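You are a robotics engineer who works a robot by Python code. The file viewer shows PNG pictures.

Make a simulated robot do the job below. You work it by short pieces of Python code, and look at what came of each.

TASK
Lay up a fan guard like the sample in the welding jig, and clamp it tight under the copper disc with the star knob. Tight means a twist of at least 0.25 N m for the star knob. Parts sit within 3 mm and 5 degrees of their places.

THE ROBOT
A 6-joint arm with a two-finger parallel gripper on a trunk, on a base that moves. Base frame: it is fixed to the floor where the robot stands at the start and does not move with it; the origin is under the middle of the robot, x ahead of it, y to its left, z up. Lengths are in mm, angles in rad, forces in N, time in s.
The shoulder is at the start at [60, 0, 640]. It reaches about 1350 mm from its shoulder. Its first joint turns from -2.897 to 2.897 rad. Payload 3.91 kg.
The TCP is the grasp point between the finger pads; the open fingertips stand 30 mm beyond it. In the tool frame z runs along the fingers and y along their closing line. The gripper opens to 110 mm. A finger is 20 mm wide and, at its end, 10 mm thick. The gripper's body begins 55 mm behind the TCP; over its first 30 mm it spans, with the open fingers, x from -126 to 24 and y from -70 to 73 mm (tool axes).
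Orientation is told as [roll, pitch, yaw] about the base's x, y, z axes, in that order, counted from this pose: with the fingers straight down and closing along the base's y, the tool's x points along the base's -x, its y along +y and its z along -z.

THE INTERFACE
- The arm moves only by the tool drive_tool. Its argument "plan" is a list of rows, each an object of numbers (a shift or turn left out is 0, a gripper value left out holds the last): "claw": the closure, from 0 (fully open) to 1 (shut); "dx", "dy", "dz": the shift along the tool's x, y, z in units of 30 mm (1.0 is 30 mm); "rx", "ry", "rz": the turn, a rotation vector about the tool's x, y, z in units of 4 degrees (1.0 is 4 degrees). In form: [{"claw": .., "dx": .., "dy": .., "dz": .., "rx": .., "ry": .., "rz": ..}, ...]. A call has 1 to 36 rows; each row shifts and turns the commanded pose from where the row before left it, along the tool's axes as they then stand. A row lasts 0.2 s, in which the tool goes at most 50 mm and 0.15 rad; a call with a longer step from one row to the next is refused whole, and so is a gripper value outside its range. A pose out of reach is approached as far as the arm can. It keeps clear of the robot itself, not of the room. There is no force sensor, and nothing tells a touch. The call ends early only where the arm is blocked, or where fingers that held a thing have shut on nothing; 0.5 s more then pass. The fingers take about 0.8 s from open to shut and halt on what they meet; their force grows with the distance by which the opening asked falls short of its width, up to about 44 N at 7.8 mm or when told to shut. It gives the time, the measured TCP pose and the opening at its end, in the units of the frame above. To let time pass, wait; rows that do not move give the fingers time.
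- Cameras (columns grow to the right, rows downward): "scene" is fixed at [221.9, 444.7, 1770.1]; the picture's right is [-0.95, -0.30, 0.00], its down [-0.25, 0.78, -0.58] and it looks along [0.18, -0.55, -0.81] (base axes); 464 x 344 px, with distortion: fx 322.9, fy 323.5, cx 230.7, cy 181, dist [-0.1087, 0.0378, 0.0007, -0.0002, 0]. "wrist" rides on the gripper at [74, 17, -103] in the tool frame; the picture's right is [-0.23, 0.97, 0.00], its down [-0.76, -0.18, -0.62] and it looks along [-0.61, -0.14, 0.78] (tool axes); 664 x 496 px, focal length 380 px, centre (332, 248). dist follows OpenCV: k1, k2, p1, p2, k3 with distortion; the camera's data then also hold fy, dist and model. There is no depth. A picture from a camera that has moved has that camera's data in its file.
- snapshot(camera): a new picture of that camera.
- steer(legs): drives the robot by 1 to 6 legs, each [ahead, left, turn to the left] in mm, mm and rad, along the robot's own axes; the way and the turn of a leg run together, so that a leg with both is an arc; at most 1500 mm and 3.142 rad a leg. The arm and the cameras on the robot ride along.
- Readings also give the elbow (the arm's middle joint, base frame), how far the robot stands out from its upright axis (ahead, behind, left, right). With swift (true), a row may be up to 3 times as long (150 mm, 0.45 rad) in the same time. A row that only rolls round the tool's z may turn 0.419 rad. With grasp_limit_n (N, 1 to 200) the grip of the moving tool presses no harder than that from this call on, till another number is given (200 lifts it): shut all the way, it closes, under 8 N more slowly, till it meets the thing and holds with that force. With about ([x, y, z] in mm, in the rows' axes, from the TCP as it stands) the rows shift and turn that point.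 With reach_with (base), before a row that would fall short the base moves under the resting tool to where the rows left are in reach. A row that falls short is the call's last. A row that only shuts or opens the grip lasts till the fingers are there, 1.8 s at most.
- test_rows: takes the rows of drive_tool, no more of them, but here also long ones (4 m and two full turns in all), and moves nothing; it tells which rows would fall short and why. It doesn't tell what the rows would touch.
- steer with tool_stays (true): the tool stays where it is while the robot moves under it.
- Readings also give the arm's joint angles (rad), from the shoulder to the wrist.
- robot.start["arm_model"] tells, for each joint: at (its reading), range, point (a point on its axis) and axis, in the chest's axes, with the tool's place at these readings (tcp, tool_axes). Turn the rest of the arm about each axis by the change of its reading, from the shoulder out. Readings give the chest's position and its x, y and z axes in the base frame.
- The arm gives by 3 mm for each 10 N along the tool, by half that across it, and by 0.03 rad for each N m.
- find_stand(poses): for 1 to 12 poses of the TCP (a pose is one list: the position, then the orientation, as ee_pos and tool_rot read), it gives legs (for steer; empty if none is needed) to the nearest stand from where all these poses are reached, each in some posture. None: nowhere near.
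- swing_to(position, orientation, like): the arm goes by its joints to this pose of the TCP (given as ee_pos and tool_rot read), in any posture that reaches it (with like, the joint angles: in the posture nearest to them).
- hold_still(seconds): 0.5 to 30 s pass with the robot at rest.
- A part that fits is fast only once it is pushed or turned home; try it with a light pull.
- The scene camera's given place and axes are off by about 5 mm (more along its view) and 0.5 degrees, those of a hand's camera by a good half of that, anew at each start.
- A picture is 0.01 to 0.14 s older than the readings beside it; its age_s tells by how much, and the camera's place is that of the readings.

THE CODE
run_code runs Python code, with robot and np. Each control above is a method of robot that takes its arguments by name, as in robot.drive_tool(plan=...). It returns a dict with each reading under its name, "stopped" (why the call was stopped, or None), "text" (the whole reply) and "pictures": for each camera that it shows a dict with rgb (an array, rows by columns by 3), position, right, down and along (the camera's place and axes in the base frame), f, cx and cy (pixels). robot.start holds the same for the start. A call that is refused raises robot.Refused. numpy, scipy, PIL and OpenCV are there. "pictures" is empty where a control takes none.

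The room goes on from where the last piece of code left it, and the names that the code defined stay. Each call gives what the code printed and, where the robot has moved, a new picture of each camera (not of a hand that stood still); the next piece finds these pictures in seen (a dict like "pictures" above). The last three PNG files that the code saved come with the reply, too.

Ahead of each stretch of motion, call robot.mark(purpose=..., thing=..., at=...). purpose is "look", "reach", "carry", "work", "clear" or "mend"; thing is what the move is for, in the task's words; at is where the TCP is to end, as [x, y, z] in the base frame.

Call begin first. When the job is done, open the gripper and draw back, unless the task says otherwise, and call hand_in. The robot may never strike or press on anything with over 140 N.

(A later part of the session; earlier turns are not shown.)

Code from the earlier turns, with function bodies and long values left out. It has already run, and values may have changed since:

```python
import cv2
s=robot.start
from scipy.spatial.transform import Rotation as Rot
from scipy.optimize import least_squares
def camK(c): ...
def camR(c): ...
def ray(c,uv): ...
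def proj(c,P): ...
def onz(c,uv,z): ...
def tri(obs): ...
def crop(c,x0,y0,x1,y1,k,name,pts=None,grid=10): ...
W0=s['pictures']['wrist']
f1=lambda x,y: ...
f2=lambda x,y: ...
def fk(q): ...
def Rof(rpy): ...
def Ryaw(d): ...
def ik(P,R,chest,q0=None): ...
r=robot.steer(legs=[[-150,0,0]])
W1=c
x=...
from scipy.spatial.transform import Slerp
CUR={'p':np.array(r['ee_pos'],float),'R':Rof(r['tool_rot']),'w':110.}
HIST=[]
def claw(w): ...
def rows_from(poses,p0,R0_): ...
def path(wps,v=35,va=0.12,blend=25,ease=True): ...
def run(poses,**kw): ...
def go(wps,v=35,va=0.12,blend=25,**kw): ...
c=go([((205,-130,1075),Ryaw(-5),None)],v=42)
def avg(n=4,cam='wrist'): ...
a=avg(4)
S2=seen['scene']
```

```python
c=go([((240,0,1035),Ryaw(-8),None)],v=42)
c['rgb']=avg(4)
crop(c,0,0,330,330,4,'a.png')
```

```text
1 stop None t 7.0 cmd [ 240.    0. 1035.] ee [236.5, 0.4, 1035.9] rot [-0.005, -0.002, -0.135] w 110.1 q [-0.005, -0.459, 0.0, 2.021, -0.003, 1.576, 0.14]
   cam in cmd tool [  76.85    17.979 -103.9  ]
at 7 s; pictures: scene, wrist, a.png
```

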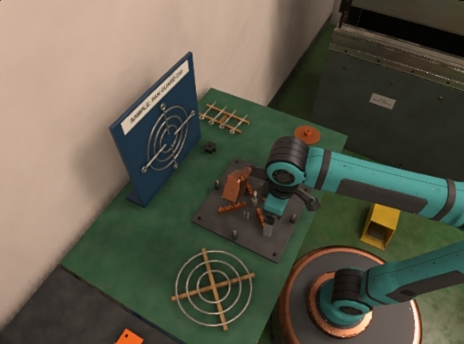

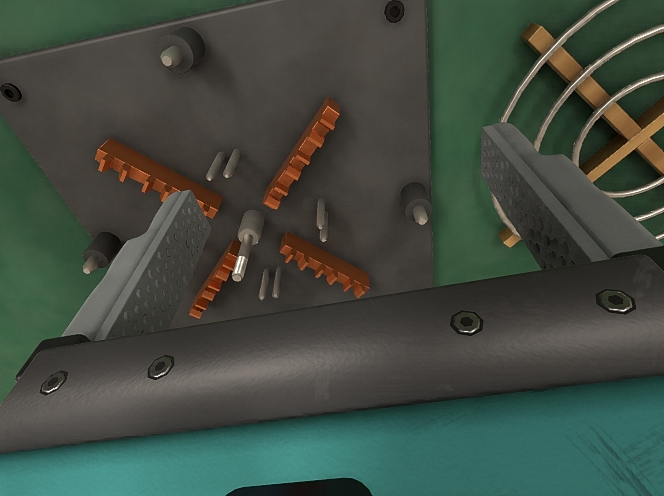

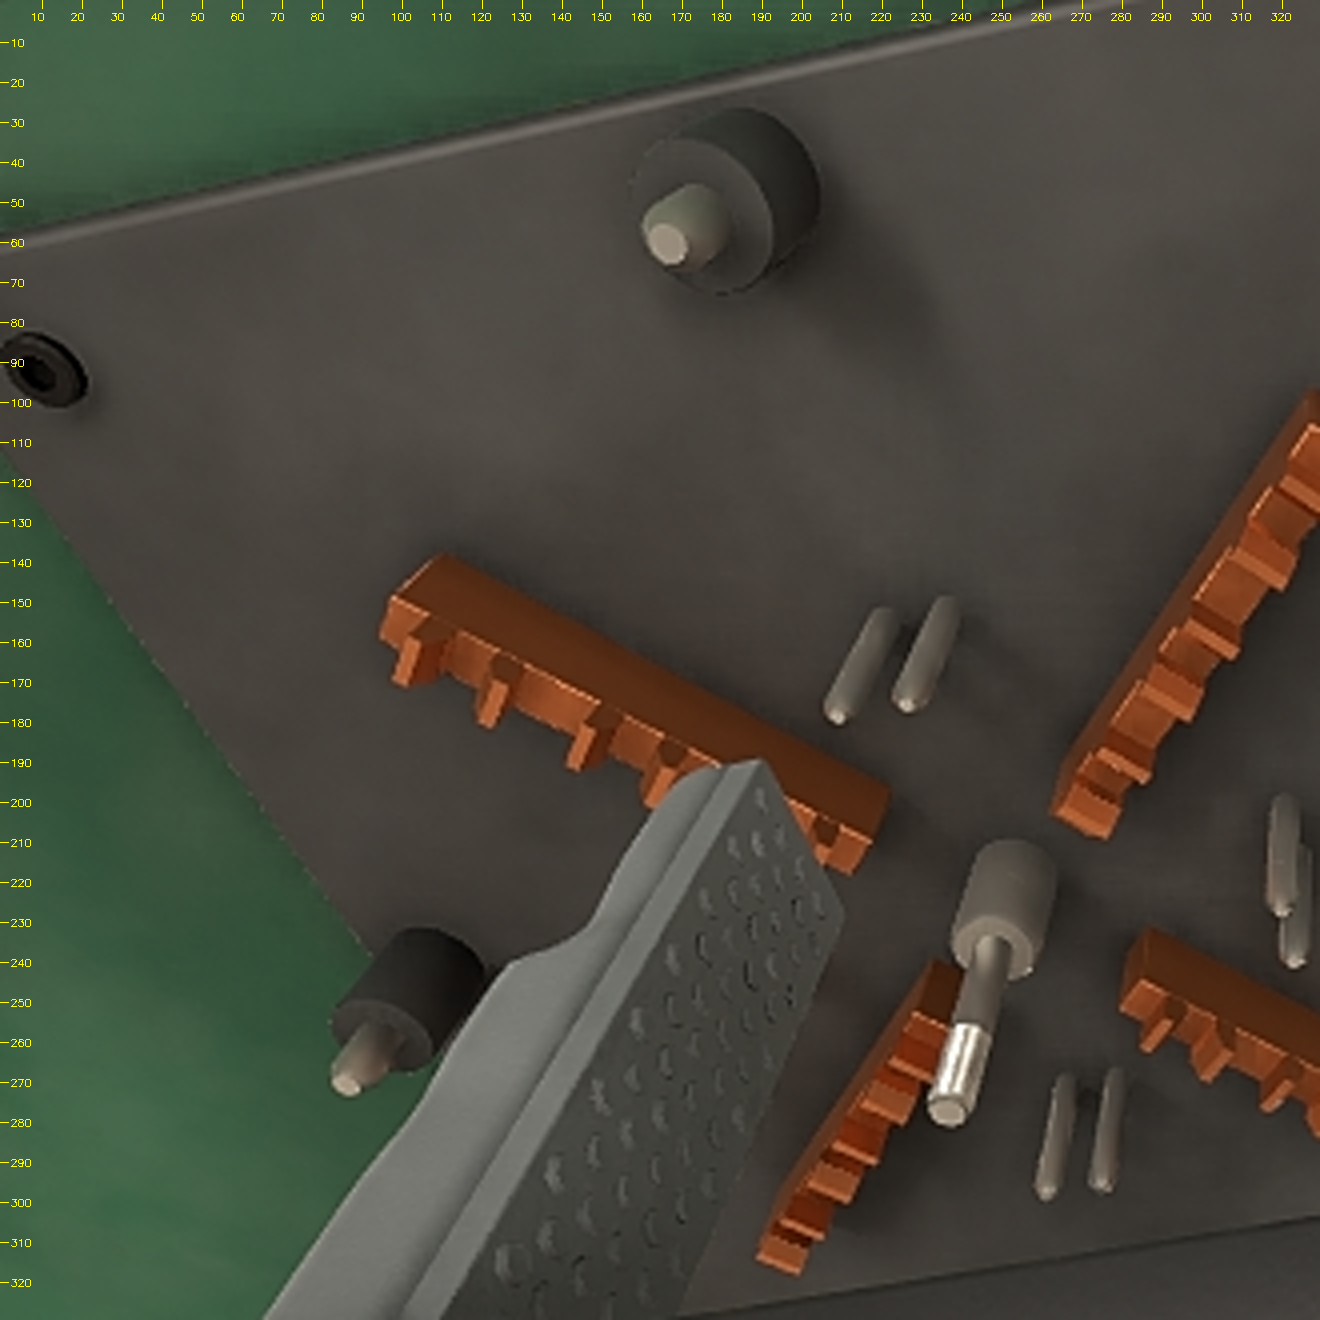

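```python
A,B=HIST[0],HIST[1]
fa=lambda x,y:(230+x/5-.5,80+y/5-.5)
fb=lambda x,y:(370+x/4-.5,y/4-.5)
fc=lambda x,y:(x/4-.5,y/4-.5)
JO=dict(stud=(fa(923,761),fc(948,1110)),pnear=(fb(141,95),fc(667,244)),pright=(fa(103,728),fc(347,1083)),
 g1=(fa(843,298),fc(838,716)),g2=(fa(923,287),fc(907,705)),g3=(fa(858,903),fc(1046,1194)),g4=(fa(926,897),fc(1103,1187)),
 g5=(fb(449,766),fc(1282,910)),g6=(fb(440,818),fc(1295,962)),
 comb_top=(fa(318,139),fc(393,597)),comb_top2=(fa(284,187),fc(379,635)),comb_bot=(fa(328,99),fc(443,553)),tooth=(fa(322,243),fc(407,686)),
 sh=(fa(880,597),fc(992,950)),posttop=(fb(127,82),fc(703,215)),scr=((218,50),fc(42,373)))
for k,(a,b) in JO.items(): print(k,*tri([(A,a),(B,b)]))
crop(B,250,0,450,310,4,'a.png')
crop(A,180,0,280,100,8,'b.png')
for c in HIST:
    R=Rof(c['rot']);print(R.T@(c['position']-c['ee']));print(camR(c)@R)
    p,Rk,_=fk(c['q']);print('fk',p+Rk@[74,17,-103]-c['position'],p-c['ee'],Rot.from_matrix(Rk@R.T).as_rotvec())
p,Rk,_=fk(r['joint angles']);print('fk',p+Rk@[74,17,-103]-W1['position'],p-r['ee_pos'])
```

```text
stud [ 315.234 -100.78   941.825] [array([-0.2, -0.8]), array([0.2, 0.9])]
pnear [181.456 -76.291 909.489] [array([-0. , -1.1]), array([0.4, 1.2])]
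pright [ 290.435 -234.036  908.355] [array([-0.1, -0.6]), array([0.2, 0.7])]
g1 [254.405 -95.586 906.314] [array([-0.1, -1. ]), array([0.3, 1.1])]
g2 [257.014 -83.893 905.281] [array([-0.1, -0.9]), array([0.3, 0.9])]
g3 [ 373.534 -117.805  904.236] [array([-0.2, -0.8]), array([0.2, 0.8])]
g4 [ 376.476 -105.32   903.695] [array([-0.2, -0.8]), array([0.2, 0.9])]
g5 [319.561 -39.831 905.441] [array([-0.2, -0.9]), array([0.2, 1. ])]
g6 [332.586 -42.373 904.409] [array([-0.2, -0.8]), array([0.2, 0.9])]
comb_top [ 213.276 -164.678  889.313] [array([-0.2, -0.9]), array([0.4, 0.9])]
comb_top2 [ 218.294 -172.32   889.136] [array([-0.2, -1.1]), array([0.4, 1.1])]
comb_bot [ 213.296 -164.738  870.164] [array([-0.2, -1. ]), array([0.4, 1. ])]
tooth [ 225.919 -168.4    896.814] [array([-0.1, -0.8]), array([0.3, 0.8])]
sh [ 313.956 -100.423  896.234] [array([-0.1, -0.6]), array([0.2, 0.6])]
posttop [181.454 -76.273 893.741] [array([-0. , -1.8]), array([0.6, 1.9])]
scr [ 162.962 -204.903  872.158] [array([-0.1, -0.6]), array([0.3, 0.7])]
[  72.804   15.42  -103.372]
[[-0.227  0.974 -0.003]
 [-0.762 -0.18  -0.622]
 [-0.607 -0.139  0.783]]
fk [  85.2      2.814 -637.179] [  86.478    1.004 -636.601] [-0.    -0.003 -0.001]
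[  73.038   17.894 -103.237]
[[-0.225  0.974 -0.001]
 [-0.763 -0.177 -0.622]
 [-0.606 -0.139  0.783]]
fk [  86.683    2.011 -637.224] [  88.159    2.782 -636.715] [ 0.    -0.004 -0.   ]
fk [  83.946    3.338 -636.079] [  85.633    4.17  -635.373]
at 7 s; pictures: a.png, b.png
```

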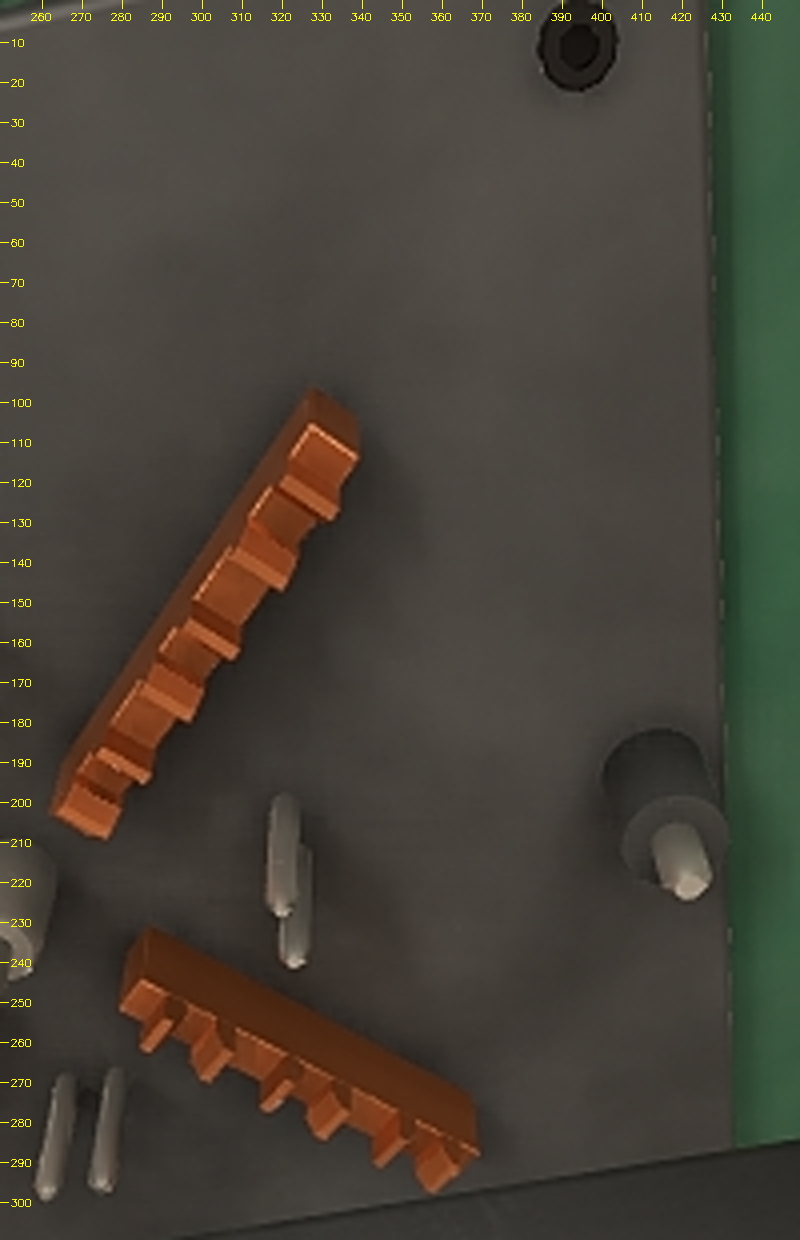

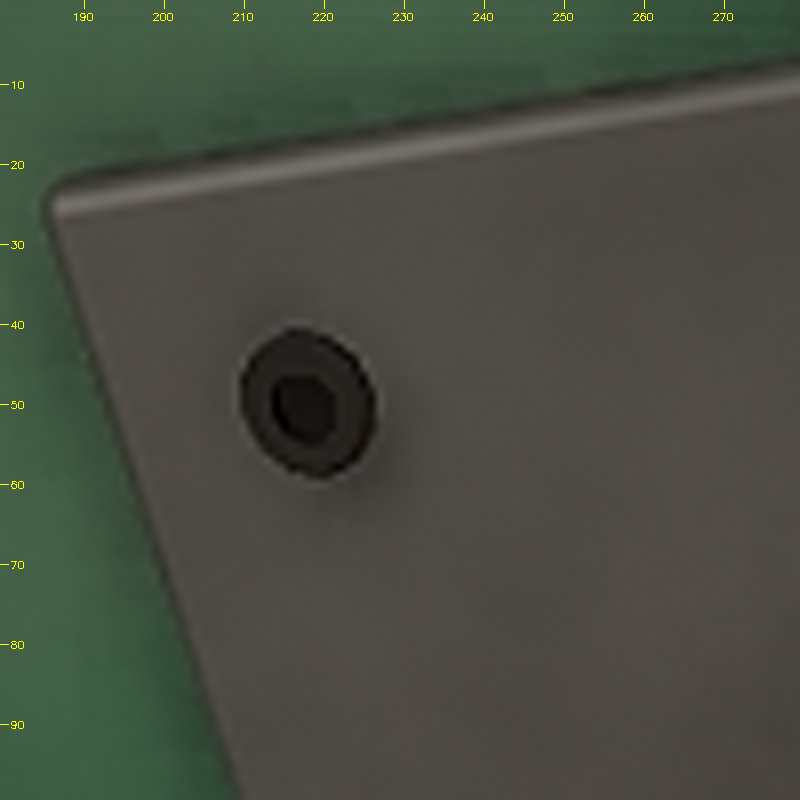

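```python
Ms=[camR(c)@Rof(c['rot']) for c in HIST]+[camR(W0)@Rof(s['tool_rot']),camR(W1)@Rof(r['tool_rot'])]
RC=Rot.from_matrix(np.array(Ms)).mean().as_matrix();print(RC)
TC=np.array([73.6,17.2,-103.])
ct=dict(position=TC,right=RC[0],down=RC[1],along=RC[2],f=380.4,cx=332.,cy=248.)
F=np.array([[sx*10,sy*55,z] for z in (30,20,10,0,-10) for sx in (1,-1) for sy in (-1,1)],float)
print(proj(ct,F)[:4])
crop(W1,130,170,230,280,9,'a.png',proj(ct,F))
crop(W1,465,110,585,240,8,'b.png',proj(ct,F))
```

```text
[[-0.226  0.974 -0.001]
 [-0.762 -0.177 -0.623]
 [-0.607 -0.14   0.783]]
[[192.468 194.358]
 [473.561 134.371]
 [213.156 233.467]
 [473.57  182.384]]
at 7 s; pictures: a.png, b.png
```

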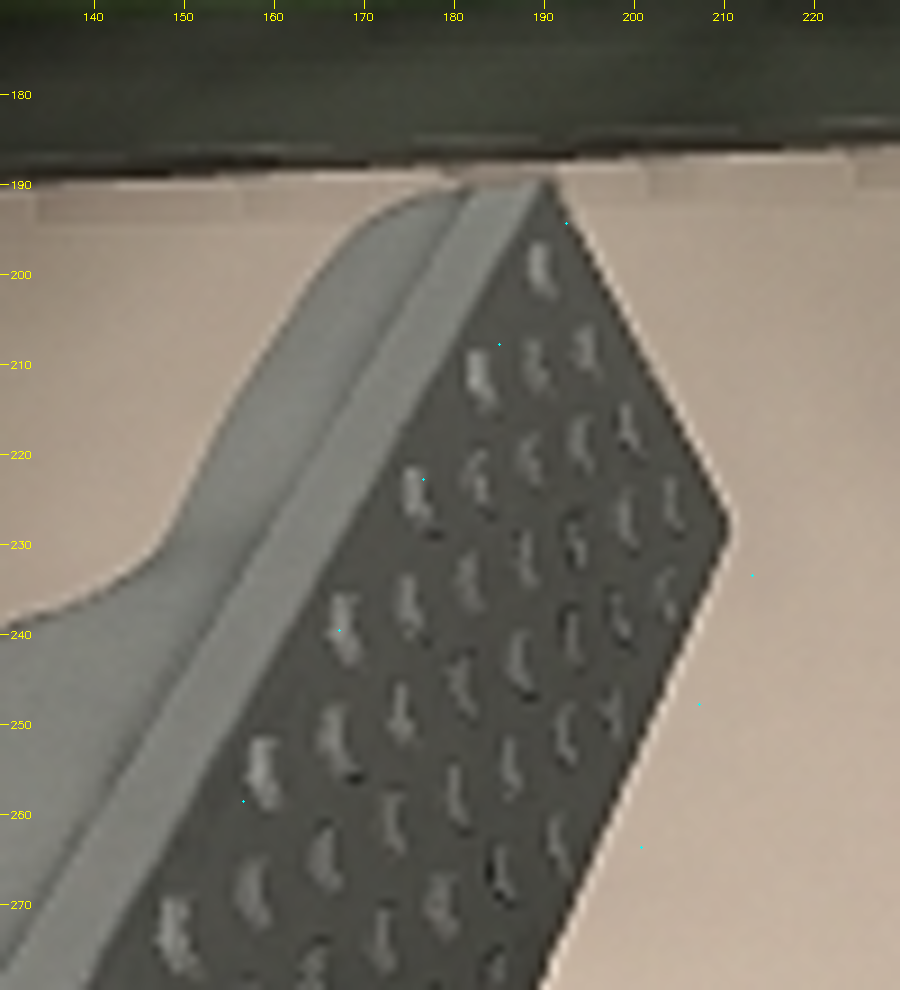

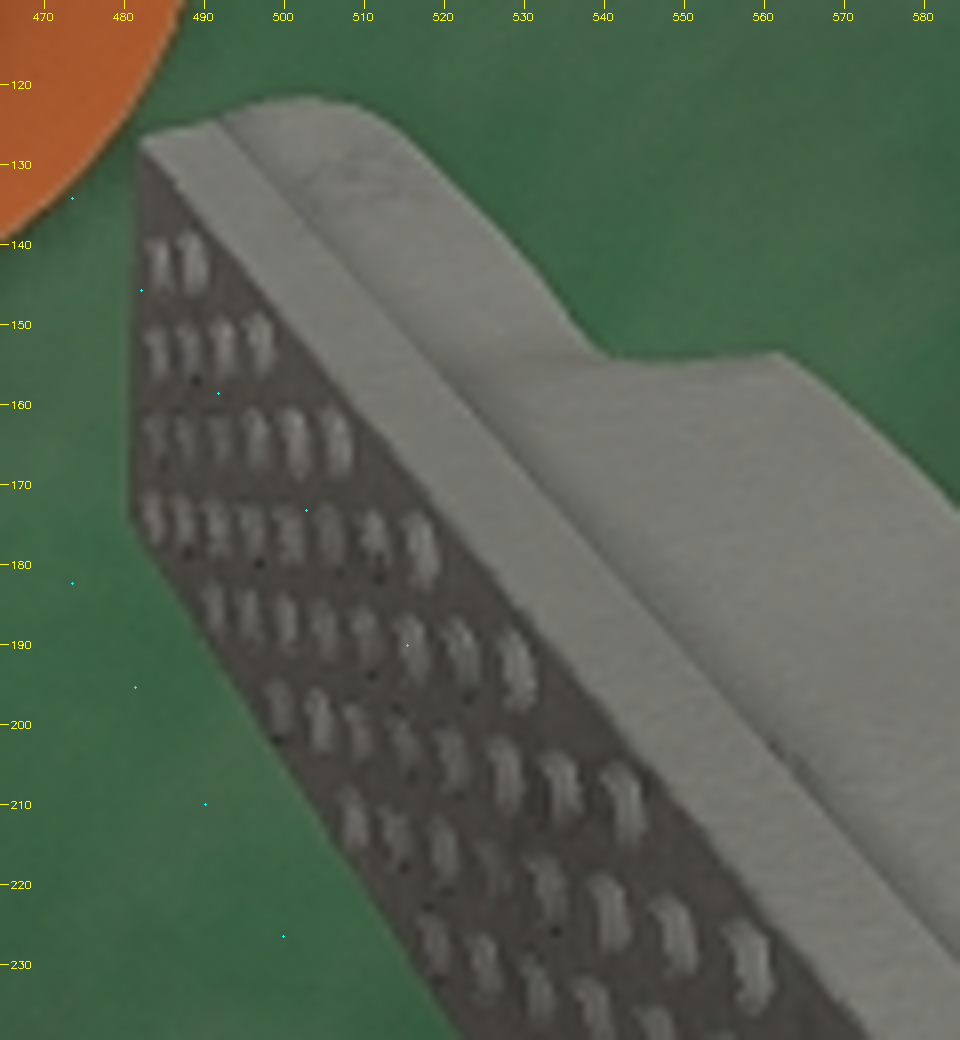

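```python
def tool_of(c):
    R=camR(c).T@RC; return c['position']-R@TC,R
JN=['X','Y','th','hs','hsh','Rp','hp','hpt','Rg','g','hg','Rc','wc','hc','z0','S','hscr']
J0=np.array([314,-100,-10.3,942,896,135,909,894,61,6,905,120,5,889,870,130,872.])
def jp(J,name,k=0,sg=0):
    j=dict(zip(JN,J))
    l={'stud':(0,0,j['hs']),'sh':(0,0,j['hsh']),'post':(j['Rp'],0,j['hp']),'pt':(j['Rp'],0,j['hpt']),'g':(j['Rg'],sg*j['g'],j['hg']),
       'ct':(j['Rc'],sg*j['wc'],j['hc']),'cb':(j['Rc'],sg*j['wc'],j['z0']),'scr':(j['S']*2**.5,0,j['hscr'])}[name]
    a=np.radians(j['th']+90*k+(45 if name in('ct','cb','scr') else 0))
    return np.array([j['X']+l[0]*np.cos(a)-l[1]*np.sin(a),j['Y']+l[0]*np.sin(a)+l[1]*np.cos(a),l[2]])
fd=lambda x,y:(250+x/4-.5,y/4-.5)
OBS={0:[(('stud',),JO['stud'][0]),(('post',2),JO['pnear'][0]),(('post',3),JO['pright'][0]),(('g',2,1),JO['g1'][0]),(('g',2,-1),JO['g2'][0]),(('g',0,-1),JO['g3'][0]),(('g',0,1),JO['g4'][0]),(('g',1,1),JO['g5'][0]),(('g',1,-1),JO['g6'][0]),
   (('g',3,-1),fa(531,640)),(('g',3,1),fa(540,701)),(('ct',2,-1),fa(318,138)),(('ct',2,1),fa(283,187)),(('cb',2,-1),fa(328,99)),(('sh',),JO['sh'][0]),(('scr',2),(217.6,50.2)),(('scr',3),fa(305,1085)),(('ct',1,1),fb(589,306)),(('ct',1,-1),fb(622,339)),(('cb',1,1),fb(553,277)),(('pt',2),fb(129,80))],
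 1:[(('stud',),JO['stud'][1]),(('post',2),JO['pnear'][1]),(('post',3),JO['pright'][1]),(('post',1),fd(688,886)),(('g',2,1),JO['g1'][1]),(('g',2,-1),JO['g2'][1]),(('g',0,-1),JO['g3'][1]),(('g',0,1),JO['g4'][1]),(('g',1,1),JO['g5'][1]),(('g',1,-1),JO['g6'][1]),
   (('ct',2,-1),fc(392,596)),(('ct',2,1),fc(378,635)),(('cb',2,-1),fc(443,553)),(('sh',),JO['sh'][1]),(('scr',2),fc(41,373)),(('scr',1),fd(579,47)),(('ct',1,1),fd(312,423)),(('ct',1,-1),fd(359,457)),(('cb',1,1),fd(316,388)),(('pt',3),fc(378,1035)),(('pt',1),fd(675,841))]}
FOBS=[((10,-55,30),(190.3,188.7)),((-10,-55,30),(211.2,228.2)),((10,55,30),(481.6,126.8)),((-10,55,30),(480.5,176.0))]
FLINES=[((10,-55),(130+88/9-.5,170+988/9-.5)),((-10,-55),(130+538/9-.5,170+988/9-.5)),((10,55),(465+868/8-.5,110+1038/8-.5)),((-10,55),(465+462/8-.5,110+1038/8-.5))]
def pj(Pt,E):
    Rc=Rot.from_rotvec(E[3:6]).as_matrix()@RC
    q=(np.atleast_2d(Pt)-TC-E[:3])@Rc.T
    return (q[:,:2]/q[:,2:]*(380.4+E[6])+[331.5,247.5]).squeeze()
def BA(useF=True,sp=0.5,sr=0.001,sf=0.01,verbose=True):
    ids=list(OBS)
    def f(x):
        J=x[:17];E=x[17:24];fw,fz=x[24:26];res=[]
        for n,i in enumerate(ids):
            d=x[26+6*n:32+6*n];p,R=tool_of(HIST[i]);p=p+d[:3];R=Rot.from_rotvec(d[3:]).as_matrix()@R
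            Pw=np.array([jp(J,*k) for k,uv in OBS[i]]);uv=np.array([uv for k,uv in OBS[i]])
            res+=list(((pj((Pw-p)@R,E)-uv)/0.3).ravel())
        if useF:
            for P,uv in FOBS: res+=list((pj([P[0]*(1+fw/10),P[1],P[2]+fz],E)-uv)/0.4)
            for P,uv in FLINES:
                a=pj([P[0]*(1+fw/10),P[1],30],E);b=pj([P[0]*(1+fw/10),P[1],-10],E);t=(b-a)/np.linalg.norm(b-a);v=np.array(uv)-a;res.append((t[0]*v[1]-t[1]*v[0])/0.5)
        for n,i in enumerate(ids):
            d=x[26+6*n:32+6*n];res+=list(d[:3]/sp)+list(d[3:]/sr)
        res+=list(E[:3]/3)+list(E[3:6]/0.006)+[E[6]/sf,fw/0.5,fz/0.5]
        return np.array(res)
    o=least_squares(f,np.r_[J0,np.zeros(9+6*len(ids))],x_scale='jac')
    x=o.x
    if verbose:
        print('cost',o.cost*2,len(o.fun)-len(x));print({k:round(float(v),1) for k,v in zip(JN,x[:17])});print('E',x[17:20],np.degrees(x[20:23]),x[23:26]);print(x[26:].reshape(-1,6)*[1,1,1,1000,1000,1000])
    return o
o=BA(False);o=BA(True,sf=10);o=BA(True);print(o.fun.round(1))
```

```text
cost 70.91214119027227 67
{'X': 317.3, 'Y': -98.7, 'th': -10.0, 'hs': 943.5, 'hsh': 896.8, 'Rp': 135.6, 'hp': 909.7, 'hpt': 895.1, 'Rg': 60.2, 'g': 6.2, 'hg': 906.9, 'Rc': 120.2, 'wc': 4.6, 'hc': 889.3, 'z0': 870.5, 'S': 130.4, 'hscr': 872.1}
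E [0.007 0.527 0.007] [ 0.374 -0.314  0.206] [0. 0. 0.]
[[-0.314  0.028 -0.184 -0.405  0.629  0.305]
 [ 0.314 -0.028  0.184  0.359 -0.834 -0.136]]
cost 78.05027011612934 79
{'X': 319.7, 'Y': -102.3, 'th': -10.1, 'hs': 940.1, 'hsh': 893.4, 'Rp': 135.5, 'hp': 906.3, 'hpt': 891.7, 'Rg': 60.1, 'g': 6.2, 'hg': 903.6, 'Rc': 120.0, 'wc': 4.6, 'hc': 886.0, 'z0': 867.2, 'S': 130.2, 'hscr': 868.7}
E [-2.741 -2.381  3.055] [ 0.341 -0.241  0.114] [ 1.086 -0.287 -0.085]
[[-0.493  0.077 -0.179 -0.479  0.61   0.466]
 [ 0.493 -0.077  0.179  0.097 -1.03  -0.197]]
cost 79.25520965378108 79
{'X': 319.6, 'Y': -102.2, 'th': -10.1, 'hs': 940.3, 'hsh': 893.6, 'Rp': 135.5, 'hp': 906.6, 'hpt': 891.9, 'Rg': 60.2, 'g': 6.2, 'hg': 903.8, 'Rc': 120.1, 'wc': 4.6, 'hc': 886.2, 'z0': 867.4, 'S': 130.3, 'hscr': 868.9}
E [-2.932 -2.43   3.343] [ 0.351 -0.248  0.115] [ 0.    -0.3   -0.093]
[[-0.476  0.065 -0.204 -0.463  0.664  0.356]
 [ 0.476 -0.065  0.204  0.267 -0.973 -0.097]]
[ 0.9 -0.2  1.1  0.3  0.6  0.4 -1.3 -0.4  1.7 -0.3  0.7 -0.3 -0.1 -0.8 -1.7 -0.1  0.4 -0.7 -1.1  0.5 -0.9 -0.1 -1.   0.2  0.1 -0.1 -1.1 -1.  -0.4
  1.4  0.8  1.   0.1  0.   1.1 -0.3 -0.4 -0.5 -0.2  0.7 -0.  -0.2  0.7  0.2  1.  -1.3 -0.2  0.1  1.2  0.2 -0.4  0.1 -0.1 -0.6 -0.2  0.8 -2.1  0.7
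 -0.9  0.4 -1.  -0.1  0.5 -0.2  1.4  0.9 -1.3 -0.8  1.8 -0.5 -0.6 -1.3 -0.2 -0.   0.1  1.3 -0.3 -0.2 -2.4 -0.6  2.9  1.2  0.3  1.  -0.  -0.1 -0.4
 -0.2  0.3  0.5  0.5 -0.9 -0.3  1.   0.2 -1.3 -1.   0.1 -0.4 -0.5  0.7  0.4  1.  -0.1  0.4  0.3 -1.  -0.1 -1.  -0.8  1.1  1.  -0.7  0.3  0.  -0.6
 -0.2]
at 7 s; pictures: none, as the robot has not moved
```

```python
E=o.x[17:24].copy();J=o.x[:17].copy()
def cc(c,d=None):
    p,R=tool_of(c)
    if d is not None: p=p+d[:3];R=Rot.from_rotvec(d[3:]).as_matrix()@R
    Rc=Rot.from_rotvec(E[3:6]).as_matrix()@RC@R.T
    return dict(rgb=c['rgb'],position=p+R@(TC+E[:3]),right=Rc[0],down=Rc[1],along=Rc[2],f=380.4+E[6],cx=331.5,cy=247.5,tp=p,tR=R)
def run(poses,**kw):
    rows=rows_from(poses,CUR['p'],CUR['R'])
    x=robot.drive_tool(plan=rows,**kw)
    P=np.array(poses[-1][0]);Rn=poses[-1][1]
    for q in poses:
        if q[2] is not None: CUR['w']=q[2]
    c=dict(robot.snapshot(camera='wrist')['pictures']['wrist'])
    c['cmd']=(P,Rn);c['ee']=np.array(x['ee_pos']);c['rot']=np.array(x['tool_rot']);c['q']=x['joint angles'];c['w']=x['gripper_width'];c['stopped']=x['stopped']
    HIST.append(c)
    CUR['p'],CUR['R']=tool_of(c)
    print(len(HIST)-1,'stop',x['stopped'],'t',x['clock'],'cmd',P.round(1),'is',CUR['p'].round(1),'ee',x['ee_pos'],'w',x['gripper_width'],'\n   rot err',Rot.from_matrix(CUR['R']@Rn.T).as_rotvec(),'q',x['joint angles'])
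    return c
CUR['p'],CUR['R']=tool_of(robot.snapshot(camera='wrist')['pictures']['wrist']);print(CUR['p'],tool_of(HIST[1])[0])
c=go([((312,160,990),Ryaw(-10),None)],v=42)
c['rgb']=avg(4)
```

```text
[ 237.143    1.139 1036.096] [ 237.143    1.139 1036.096]
2 stop None t 8.7 cmd [312. 160. 990.] is [312.2 159.9 989.4] ee [312.2, 159.4, 989.5] w 110.1 
   rot err [-0.004 -0.004 -0.001] q [-0.379, -0.278, 0.0, 1.983, -0.003, 1.435, 0.555]
at 9 s; pictures: scene, wrist
```

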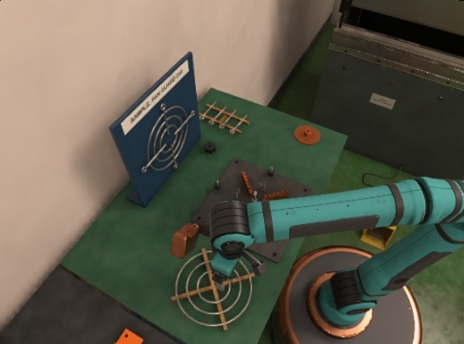

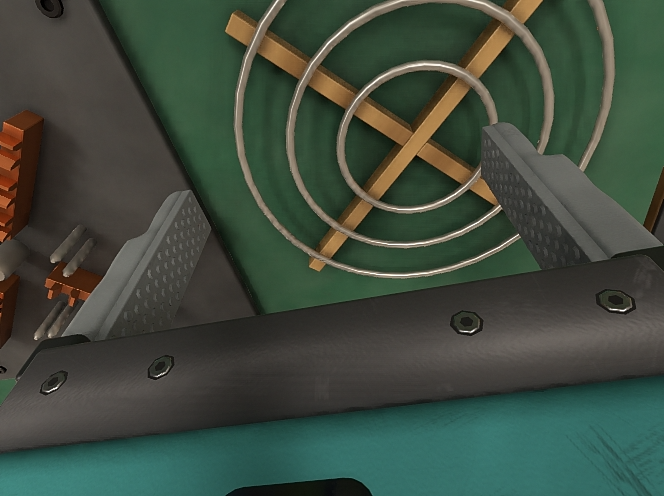

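```python
from scipy.ndimage import map_coordinates,gaussian_filter1d
def samp(im,uv):
    uv=np.asarray(uv);return np.stack([map_coordinates(im[...,k].astype(float),[uv[...,1],uv[...,0]],order=1,mode='nearest') for k in range(3)],-1)
def circ(C,Rr,t,tilt=(0,0)):
    P=np.c_[Rr*np.cos(t),Rr*np.sin(t),0*t]
    return Rot.from_rotvec([tilt[0],tilt[1],0]).apply(P)+C
def ring_green(c,C,Rr,hw=9):
    t=np.radians(np.arange(0,360,3.));out=[]
    a=proj(c,circ(C,Rr-hw,t));b=proj(c,circ(C,Rr+hw,t));u=np.linspace(0,1,91)
    uv=a[:,None]+(b-a)[:,None]*u[None,:,None];V=samp(c['rgb'],uv)
    for q,v in zip(uv,V):
        if q.min()<1 or q[:,0].max()>662 or q[:,1].max()>494: continue
        g=(v[:,1]-v[:,0])/(v[:,1]+v[:,0]+1)
        if g[:8].min()<0.12 or g[-8:].min()<0.12: continue
        m=np.where(g<0.08)[0]
        if len(m)<12 or m[-1]-m[0]>40 or len(m)<m[-1]-m[0]-1: continue
        out.append((q[m[0]],q[m[-1]]))
    return np.array(out)
def ray_circle(c,uv,C,Rr,tilt=(0,0)):
    # signed distance between view rays and the wire's centre line (outward +)
    Rt=Rot.from_rotvec([tilt[0],tilt[1],0]).as_matrix()
    d=np.atleast_2d(ray(c,uv))@Rt;o_=(c['position']-C)@Rt
    P=o_+d*(-o_[2]/d[:,2])[:,None]
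    for it in range(4):
        e=P*[1,1,0];e/=np.linalg.norm(e,axis=1)[:,None];Q=e*Rr
        P=o_+d*np.sum((Q-o_)*d,1)[:,None]
    tg=np.cross([0,0,1],e);n=np.cross(d,tg);n/=np.linalg.norm(n,axis=1)[:,None];n*=np.sign(np.sum(n*e,1))[:,None]
    return np.sum((P-Q)*n,1)
cams=[cc(HIST[1]),cc(HIST[2])]
RING={}
for Rr in (45,75,105):
    C=np.array([354,196,877.])
    for it in range(2):
        ed=[ring_green(k,C,Rr) for k in cams]
        def f(x,use=(0,1),fixR=None):
            R_=fixR or x[3]
            return np.concatenate([np.r_[ray_circle(cams[i],ed[i][:,0],x[:3],R_)+x[4],ray_circle(cams[i],ed[i][:,1],x[:3],R_)-x[4]] for i in use if len(ed[i])])
        o2=least_squares(f,np.r_[C,Rr,2.5],loss='soft_l1',f_scale=.3);C=o2.x[:3]
    print(Rr,o2.x,[len(e) for e in ed],o2.fun.std())
    o3=least_squares(f,o2.x,loss='soft_l1',f_scale=.3,args=((1,),Rr));print('   single',o3.x,o3.fun.std());RING[Rr]=o3.x[:3]
t=np.radians(np.arange(0,360,3.))
crop(cams[1],210,0,630,300,3,'a.png',np.vstack([proj(cams[1],circ(RING[k],k,t)) for k in RING]),grid=20)
```

```text
45 [354.224 196.117 872.195  45.375   2.666] [28, 74] 0.2538517209206424
   single [353.361 196.02  874.108  46.261   2.638] 0.13263200535813924
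75 [354.418 196.127 872.127  75.784   2.577] [21, 77] 0.23373103157775837
   single [353.382 196.009 874.329  75.784   2.55 ] 0.16227267706839948
105 [354.602 196.158 872.182 106.056   2.497] [11, 70] 0.19972515549798223
   single [353.557 196.054 874.31  106.056   2.475] 0.1766673239019125
at 9 s; pictures: a.png
```

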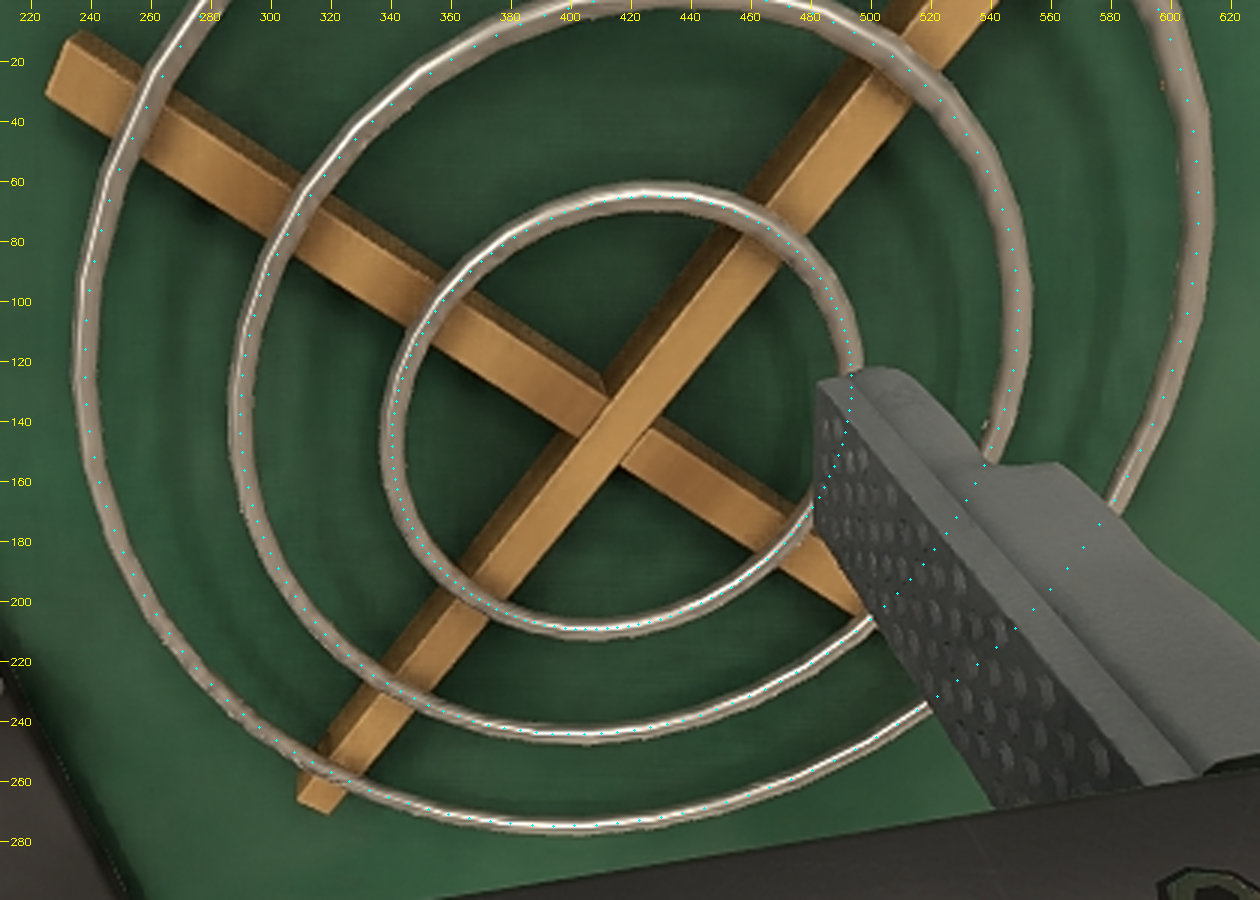

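```python
robot.mark(purpose='reach',thing='small ring',at=[353.5,196,897])
c=go([((353.5,196,935),Ryaw(-10),None),((353.5,196,897),None,None)],v=25,blend=15)
c['rgb']=avg(4);k=cc(c)
crop(k,100,0,664,330,2,'a.png',np.vstack([proj(k,circ(RING[q],q,t)) for q in RING]),grid=20)
```

```text
3 stop None t 10.3 cmd [353.5 196.  897. ] is [353.7 197.1 898.3] ee [353.0, 196.8, 898.2] w 110.1 
   rot err [ 0.004  0.004 -0.005] q [-0.415, -0.164, 0.0, 2.053, 0.005, 1.251, 0.59]
at 10 s; pictures: scene, wrist, a.png
```

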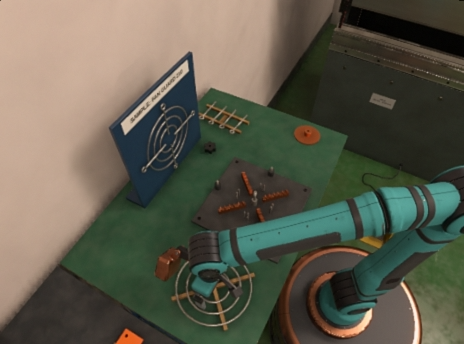

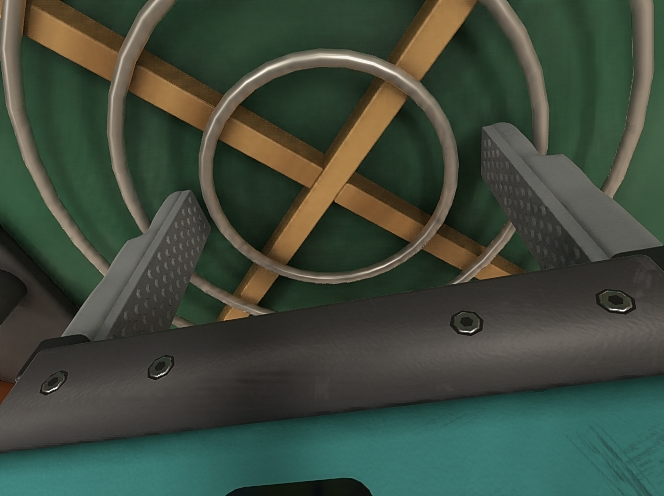

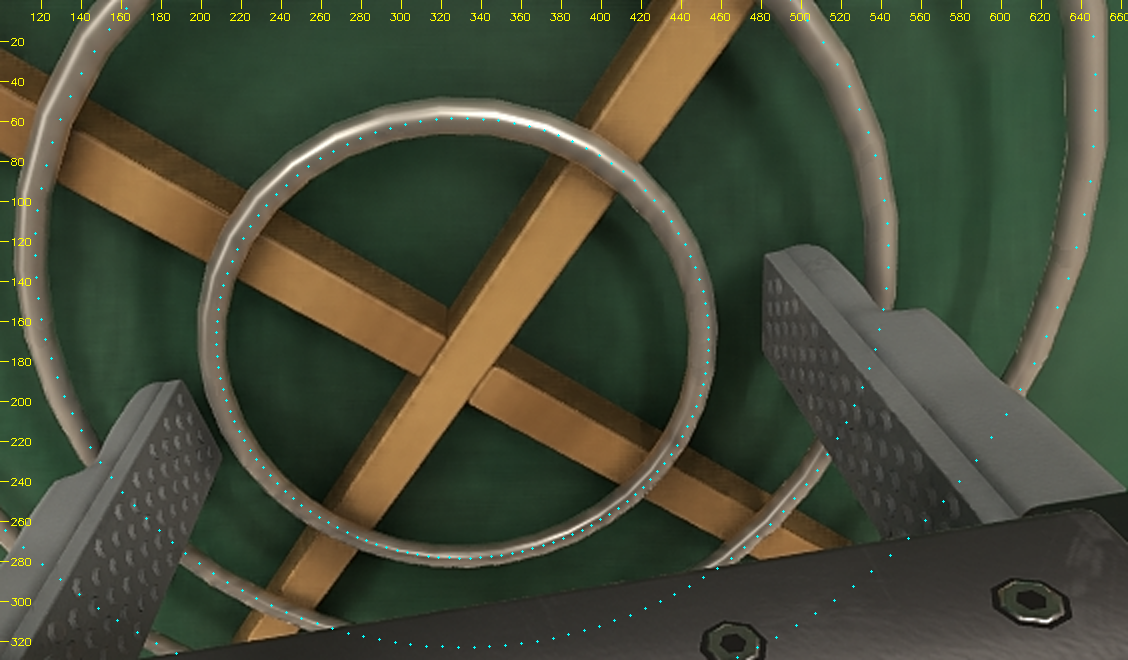

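```python
def fit_green(k,C,Rr,tilt=False):
    C=np.array(C,float)
    for it in range(2):
        e=ring_green(k,C,Rr)
        def f(x):
            tl=x[4:6] if tilt else (0,0)
            return np.r_[ray_circle(k,e[:,0],x[:3],Rr,tl)+x[3],ray_circle(k,e[:,1],x[:3],Rr,tl)-x[3],x[4:6]*0.01]
        o_=least_squares(f,np.r_[C,2.5,0,0],loss='soft_l1',f_scale=.3);C=o_.x[:3]
    print(Rr,o_.x,len(e),round(o_.fun.std(),2),'in tool',k['tR'].T@(C-k['tp']))
    return o_.x
for q in RING: fit_green(k,RING[q],q);fit_green(k,RING[q],q,True)
# cross height
a=onz(k,(100+445/2-.5,338/2-.5),872);print(a)
for z in (852,855,858,861): print(z,(proj(k,[a[0],a[1],z])-[100,0]+.5)*2)
```

```text
45 [352.831 195.239 873.771   2.537   0.      0.   ] 81 0.13 in tool [ 0.378 -2.026 24.54 ]
45 [352.87  195.195 873.486   2.532   0.     -0.007] 81 0.12 in tool [ 0.331 -2.063 24.824]
75 [352.81  195.206 873.854   2.376   0.      0.   ] 25 0.13 in tool [ 0.394 -2.061 24.457]
75 [353.041 195.287 873.764   2.393  -0.003   0.008] 25 0.13 in tool [ 0.18  -1.941 24.547]
105 [352.502 195.275 873.895   2.322   0.      0.   ] 12 0.13 in tool [ 0.709 -2.048 24.417]
105 [341.719 194.702 873.696   2.342   0.007  -0.125] 12 0.12 in tool [11.217 -4.534 24.655]
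[344.815 196.123 872.   ]
852 [446.454 292.518]
855 [446.255 298.743]
858 [446.05  305.164]
861 [445.838 311.789]
at 10 s; pictures: none, as the robot has not moved
```

```python
P=np.array([353.0,195.3,896.5]);R_=Ryaw(-10)
c=run([(P,R_,102),(P,R_,85)])
print(c['w'])
if 90<c['w']<99:
    robot.mark(purpose='carry',thing='small ring',at=[319.5,-102.3,912])
    c=go([((353,190,960),None,None),((345,120,990),Ryaw(-15),None),((320,-95,990),Ryaw(-32.6),None),((319.5,-102.3,945),None,None)],v=32,blend=20)
    c['rgb']=avg(4)
```

```text
4 stop None t 11.0 cmd [353.  195.3 896.5] is [353.7 194.9 896.3] ee [353.8, 194.8, 897.6] w 93.2 
   rot err [ 0.007  0.003 -0.005] q [-0.412, -0.166, 0.0, 2.056, 0.009, 1.248, 0.586]
93.2
5 stop None t 14.3 cmd [ 319.5 -102.3  945. ] is [ 322.1 -104.   946.6] ee [321.3, -104.1, 946.9] w 93.2 
   rot err [-0.005 -0.002  0.007] q [0.248, -0.286, 0.0, 2.066, -0.003, 1.356, 0.314]
at 14 s; pictures: scene, wrist
```

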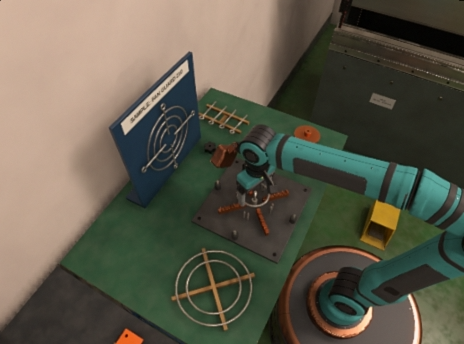

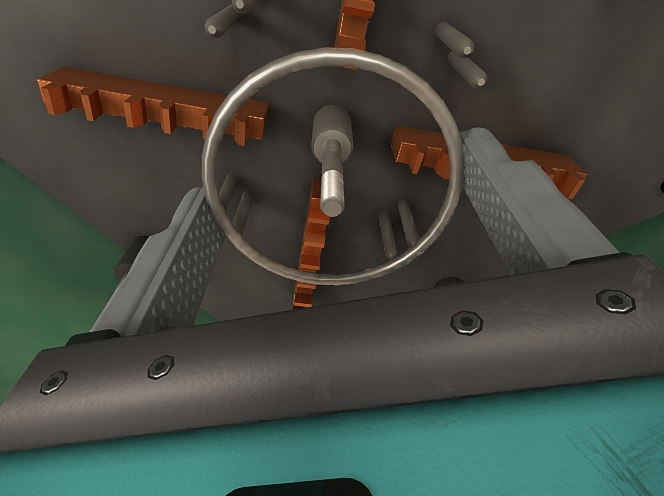

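```python
def jigpts():
    return np.array([jp(J,'stud'),jp(J,'sh')]+[jp(J,n,q,sg) for q in range(4) for n in('g','ct','cb') for sg in(-1,1)]+[jp(J,n,q) for q in range(4) for n in('post','pt','scr')])
k=cc(c)
Cr=k['tp']+k['tR']@[0.3,0,23]
crop(k,180,0,500,320,4,'a.png',np.vstack([proj(k,jigpts()),proj(k,circ(Cr,45,t))]))
crop(k,20,40,280,170,4,'b.png',np.vstack([proj(k,jigpts())]))
```

```text
at 14 s; pictures: a.png, b.png
```

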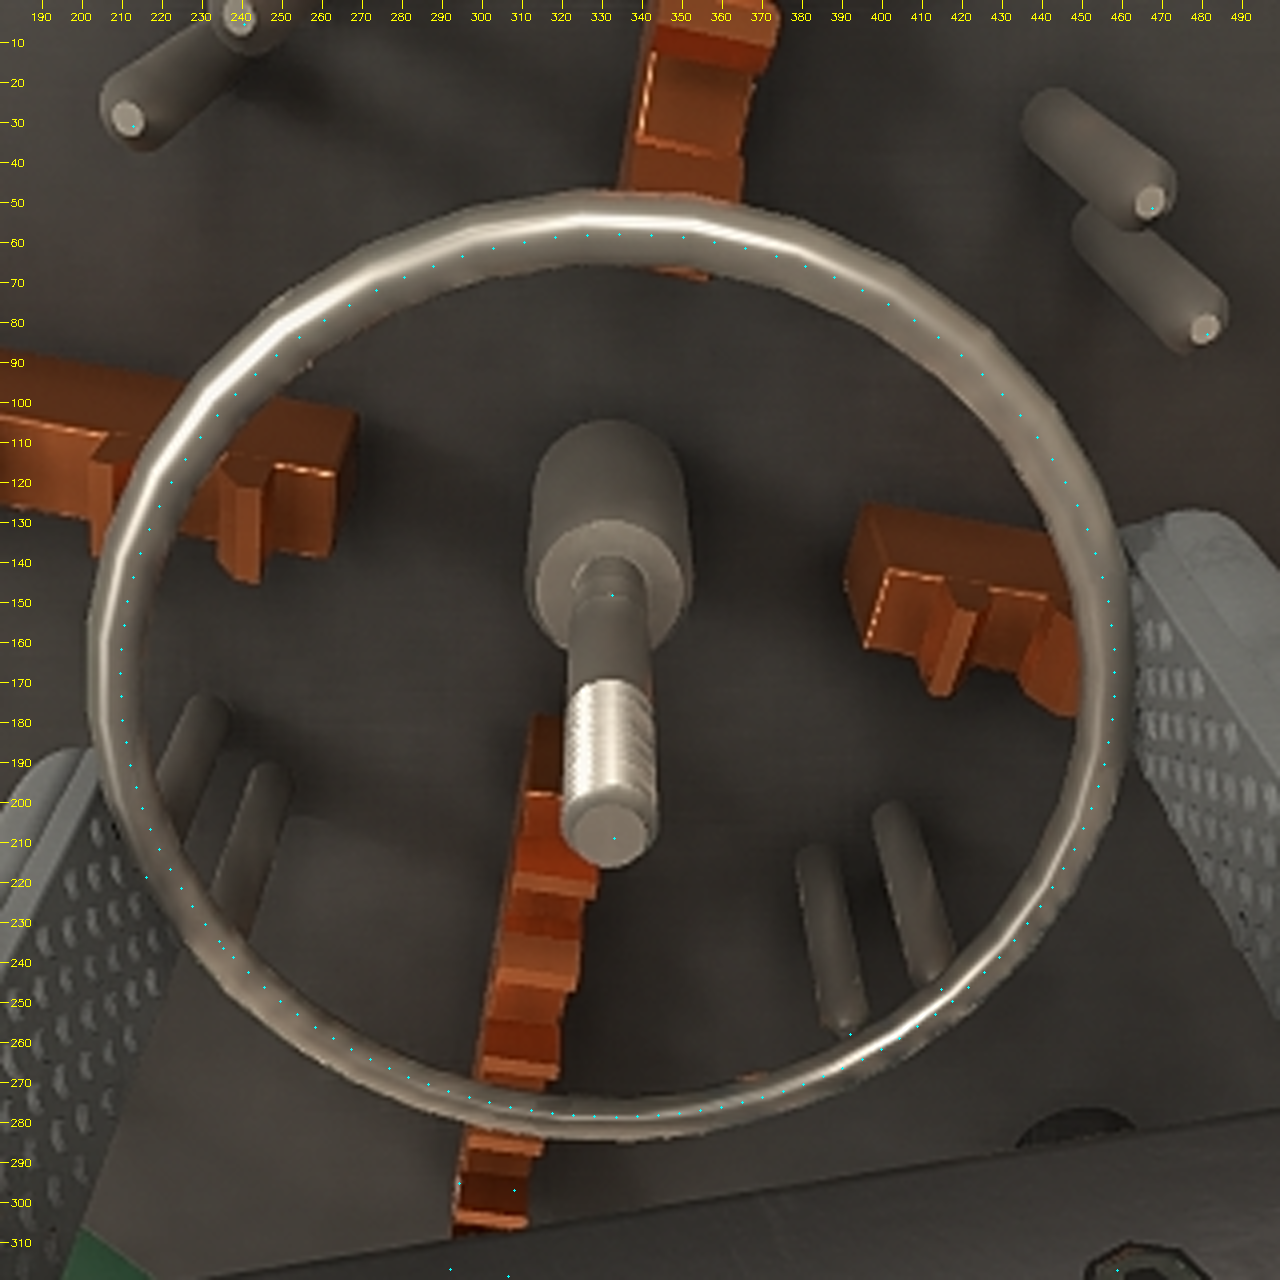

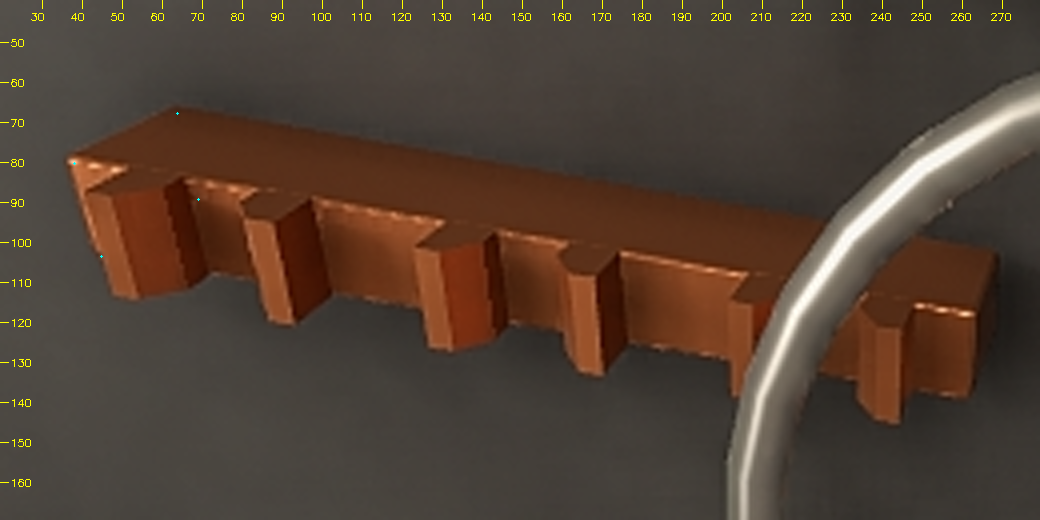

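```python
def cf(x0,y0,k_): return lambda x,y:(x0+(x+.5)/k_-.5,y0+(y+.5)/k_-.5)
g1=cf(180,0,4);g2=cf(20,40,4)
OBS[5]=[(('stud',),g1(609,835)),(('sh',),g1(610,590)),(('g',2,1),g1(127,118)),(('g',2,-1),g1(238,16)),(('g',1,1),g1(1150,202)),(('g',1,-1),g1(1205,328)),(('ct',2,-1),g2(66,156)),(('cb',2,-1),g2(177,105))]
FOBS.append(((10,46.6,30),g1(1119,530)))
o=BA(True);FOBS.pop();o=BA(True)
E=o.x[17:24].copy();J=o.x[:17].copy()
def edge_along(im,a,b,n=41):
    u=np.linspace(0,1,n);uv=a[:,None]+(b-a)[:,None]*u[None,:,None]
    V=samp(cv2.GaussianBlur(im.astype(np.float32),(0,0),0.7),uv);G=np.linalg.norm(np.gradient(np.sqrt(V+5),axis=1),axis=2)
    G=gaussian_filter1d(G,2,axis=1);i=G.argmax(1);q=uv[np.arange(len(i)),i]
    ok=(i>1)&(i<n-2)&(q[:,0]>2)&(q[:,0]<661)&(q[:,1]>2)&(q[:,1]<350-0.155*q[:,0]-4)
    return q,ok
def fit_ring(k,C,Rr,tl=(0,0),tilt=True,rng=(2.0,1.2,.8),verbose=True,rw=2.5):
    x=np.r_[C,tl];t=np.radians(np.arange(0,360,2.))
    for h in rng:
        P=circ(x[:3],Rr,t,x[3:]);tg=circ(x[:3],Rr,t+.01,x[3:])-P;n=np.cross(P-k['position'],tg);n/=np.linalg.norm(n,axis=1)[:,None];n*=np.sign(np.sum(n*(P-x[:3]),1))[:,None]
        es=[]
        for sg in(-1,1):
            q,ok=edge_along(k['rgb'],proj(k,P+n*(sg*rw-h)),proj(k,P+n*(sg*rw+h)));es.append(q[ok])
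        def f(y): return np.r_[ray_circle(k,es[0],y[:3],Rr,y[3:])+rw,ray_circle(k,es[1],y[:3],Rr,y[3:])-rw,(y[3:]-tl)*(1 if tilt else 1e4)]
        o_=least_squares(f,x,loss='cauchy' if tilt else 'soft_l1',f_scale=.2,x_scale=[1,1,1,.01,.01]);x=o_.x
    if verbose: print('ring',Rr,x[:3],'tilt deg',np.degrees(x[3:]),'n',len(o_.fun),'med',np.median(abs(o_.fun)).round(2),'in tool',k['tR'].T@(x[:3]-k['tp']))
    return x
k=cc(c);xr=fit_ring(k,Cr,45)
print(k['tp'],k['tR'].T@(jp(J,'stud')-k['tp']))
```

```text
cost 117.81811840150678 97
{'X': 319.1, 'Y': -102.1, 'th': -10.0, 'hs': 940.8, 'hsh': 893.9, 'Rp': 135.2, 'hp': 906.9, 'hpt': 892.3, 'Rg': 60.0, 'g': 6.2, 'hg': 904.1, 'Rc': 119.8, 'wc': 4.6, 'hc': 886.7, 'z0': 867.3, 'S': 130.0, 'hscr': 869.4}
E [-2.938 -2.498  3.575] [ 0.385 -0.242  0.181] [ 0.    -0.304 -0.099]
[[-0.555  0.25  -0.28  -0.138  0.919  0.169]
 [ 0.242 -0.201  0.161  0.783 -0.813 -0.339]
 [ 0.314 -0.049  0.119 -0.602  0.215  0.379]]
cost 94.45227411312591 95
{'X': 319.1, 'Y': -102.1, 'th': -10.1, 'hs': 940.9, 'hsh': 894.0, 'Rp': 135.2, 'hp': 907.0, 'hpt': 892.4, 'Rg': 60.0, 'g': 6.2, 'hg': 904.2, 'Rc': 119.8, 'wc': 4.6, 'hc': 886.8, 'z0': 867.4, 'S': 130.0, 'hscr': 869.5}
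E [-2.975 -2.328  3.343] [ 0.345 -0.207  0.12 ] [ 0.    -0.301 -0.093]
[[-0.579  0.281 -0.25  -0.255  0.786  0.203]
 [ 0.348 -0.165  0.191  0.667 -1.002 -0.331]
 [ 0.231 -0.116  0.06  -0.72   0.259  0.411]]
ring 45 [ 321.442 -104.131  923.316] tilt deg [-1.119 -0.448] n 335 med 0.11 in tool [ 0.638 -0.365 23.288]
[ 322.125 -104.037  946.605] [3.678 0.054 5.686]
at 14 s; pictures: none, as the robot has not moved
```

```python
c=go([((319.5,-102.0,928),Ryaw(-32.6),None),((319.5,-102.0,912.5),None,None)],v=14,blend=5)
c['rgb']=avg(3);k=cc(c);xr=fit_ring(k,k['tp']+k['tR']@[0.6,-.3,23.3],45)
crop(k,180,0,500,320,4,'a.png',np.vstack([proj(k,jigpts())]))
```

```text
6 stop None t 15.3 cmd [ 319.5 -102.   912.5] is [ 319.9 -101.1  913.1] ee [318.3, -101.0, 913.4] w 93.2 
   rot err [-0.005 -0.001 -0.002] q [0.243, -0.283, 0.0, 2.126, -0.003, 1.295, 0.328]
ring 45 [ 319.122 -101.182  889.868] tilt deg [-0.88  -0.114] n 345 med 0.09 in tool [ 0.679 -0.371 23.254]
at 15 s; pictures: scene, wrist, a.png
```

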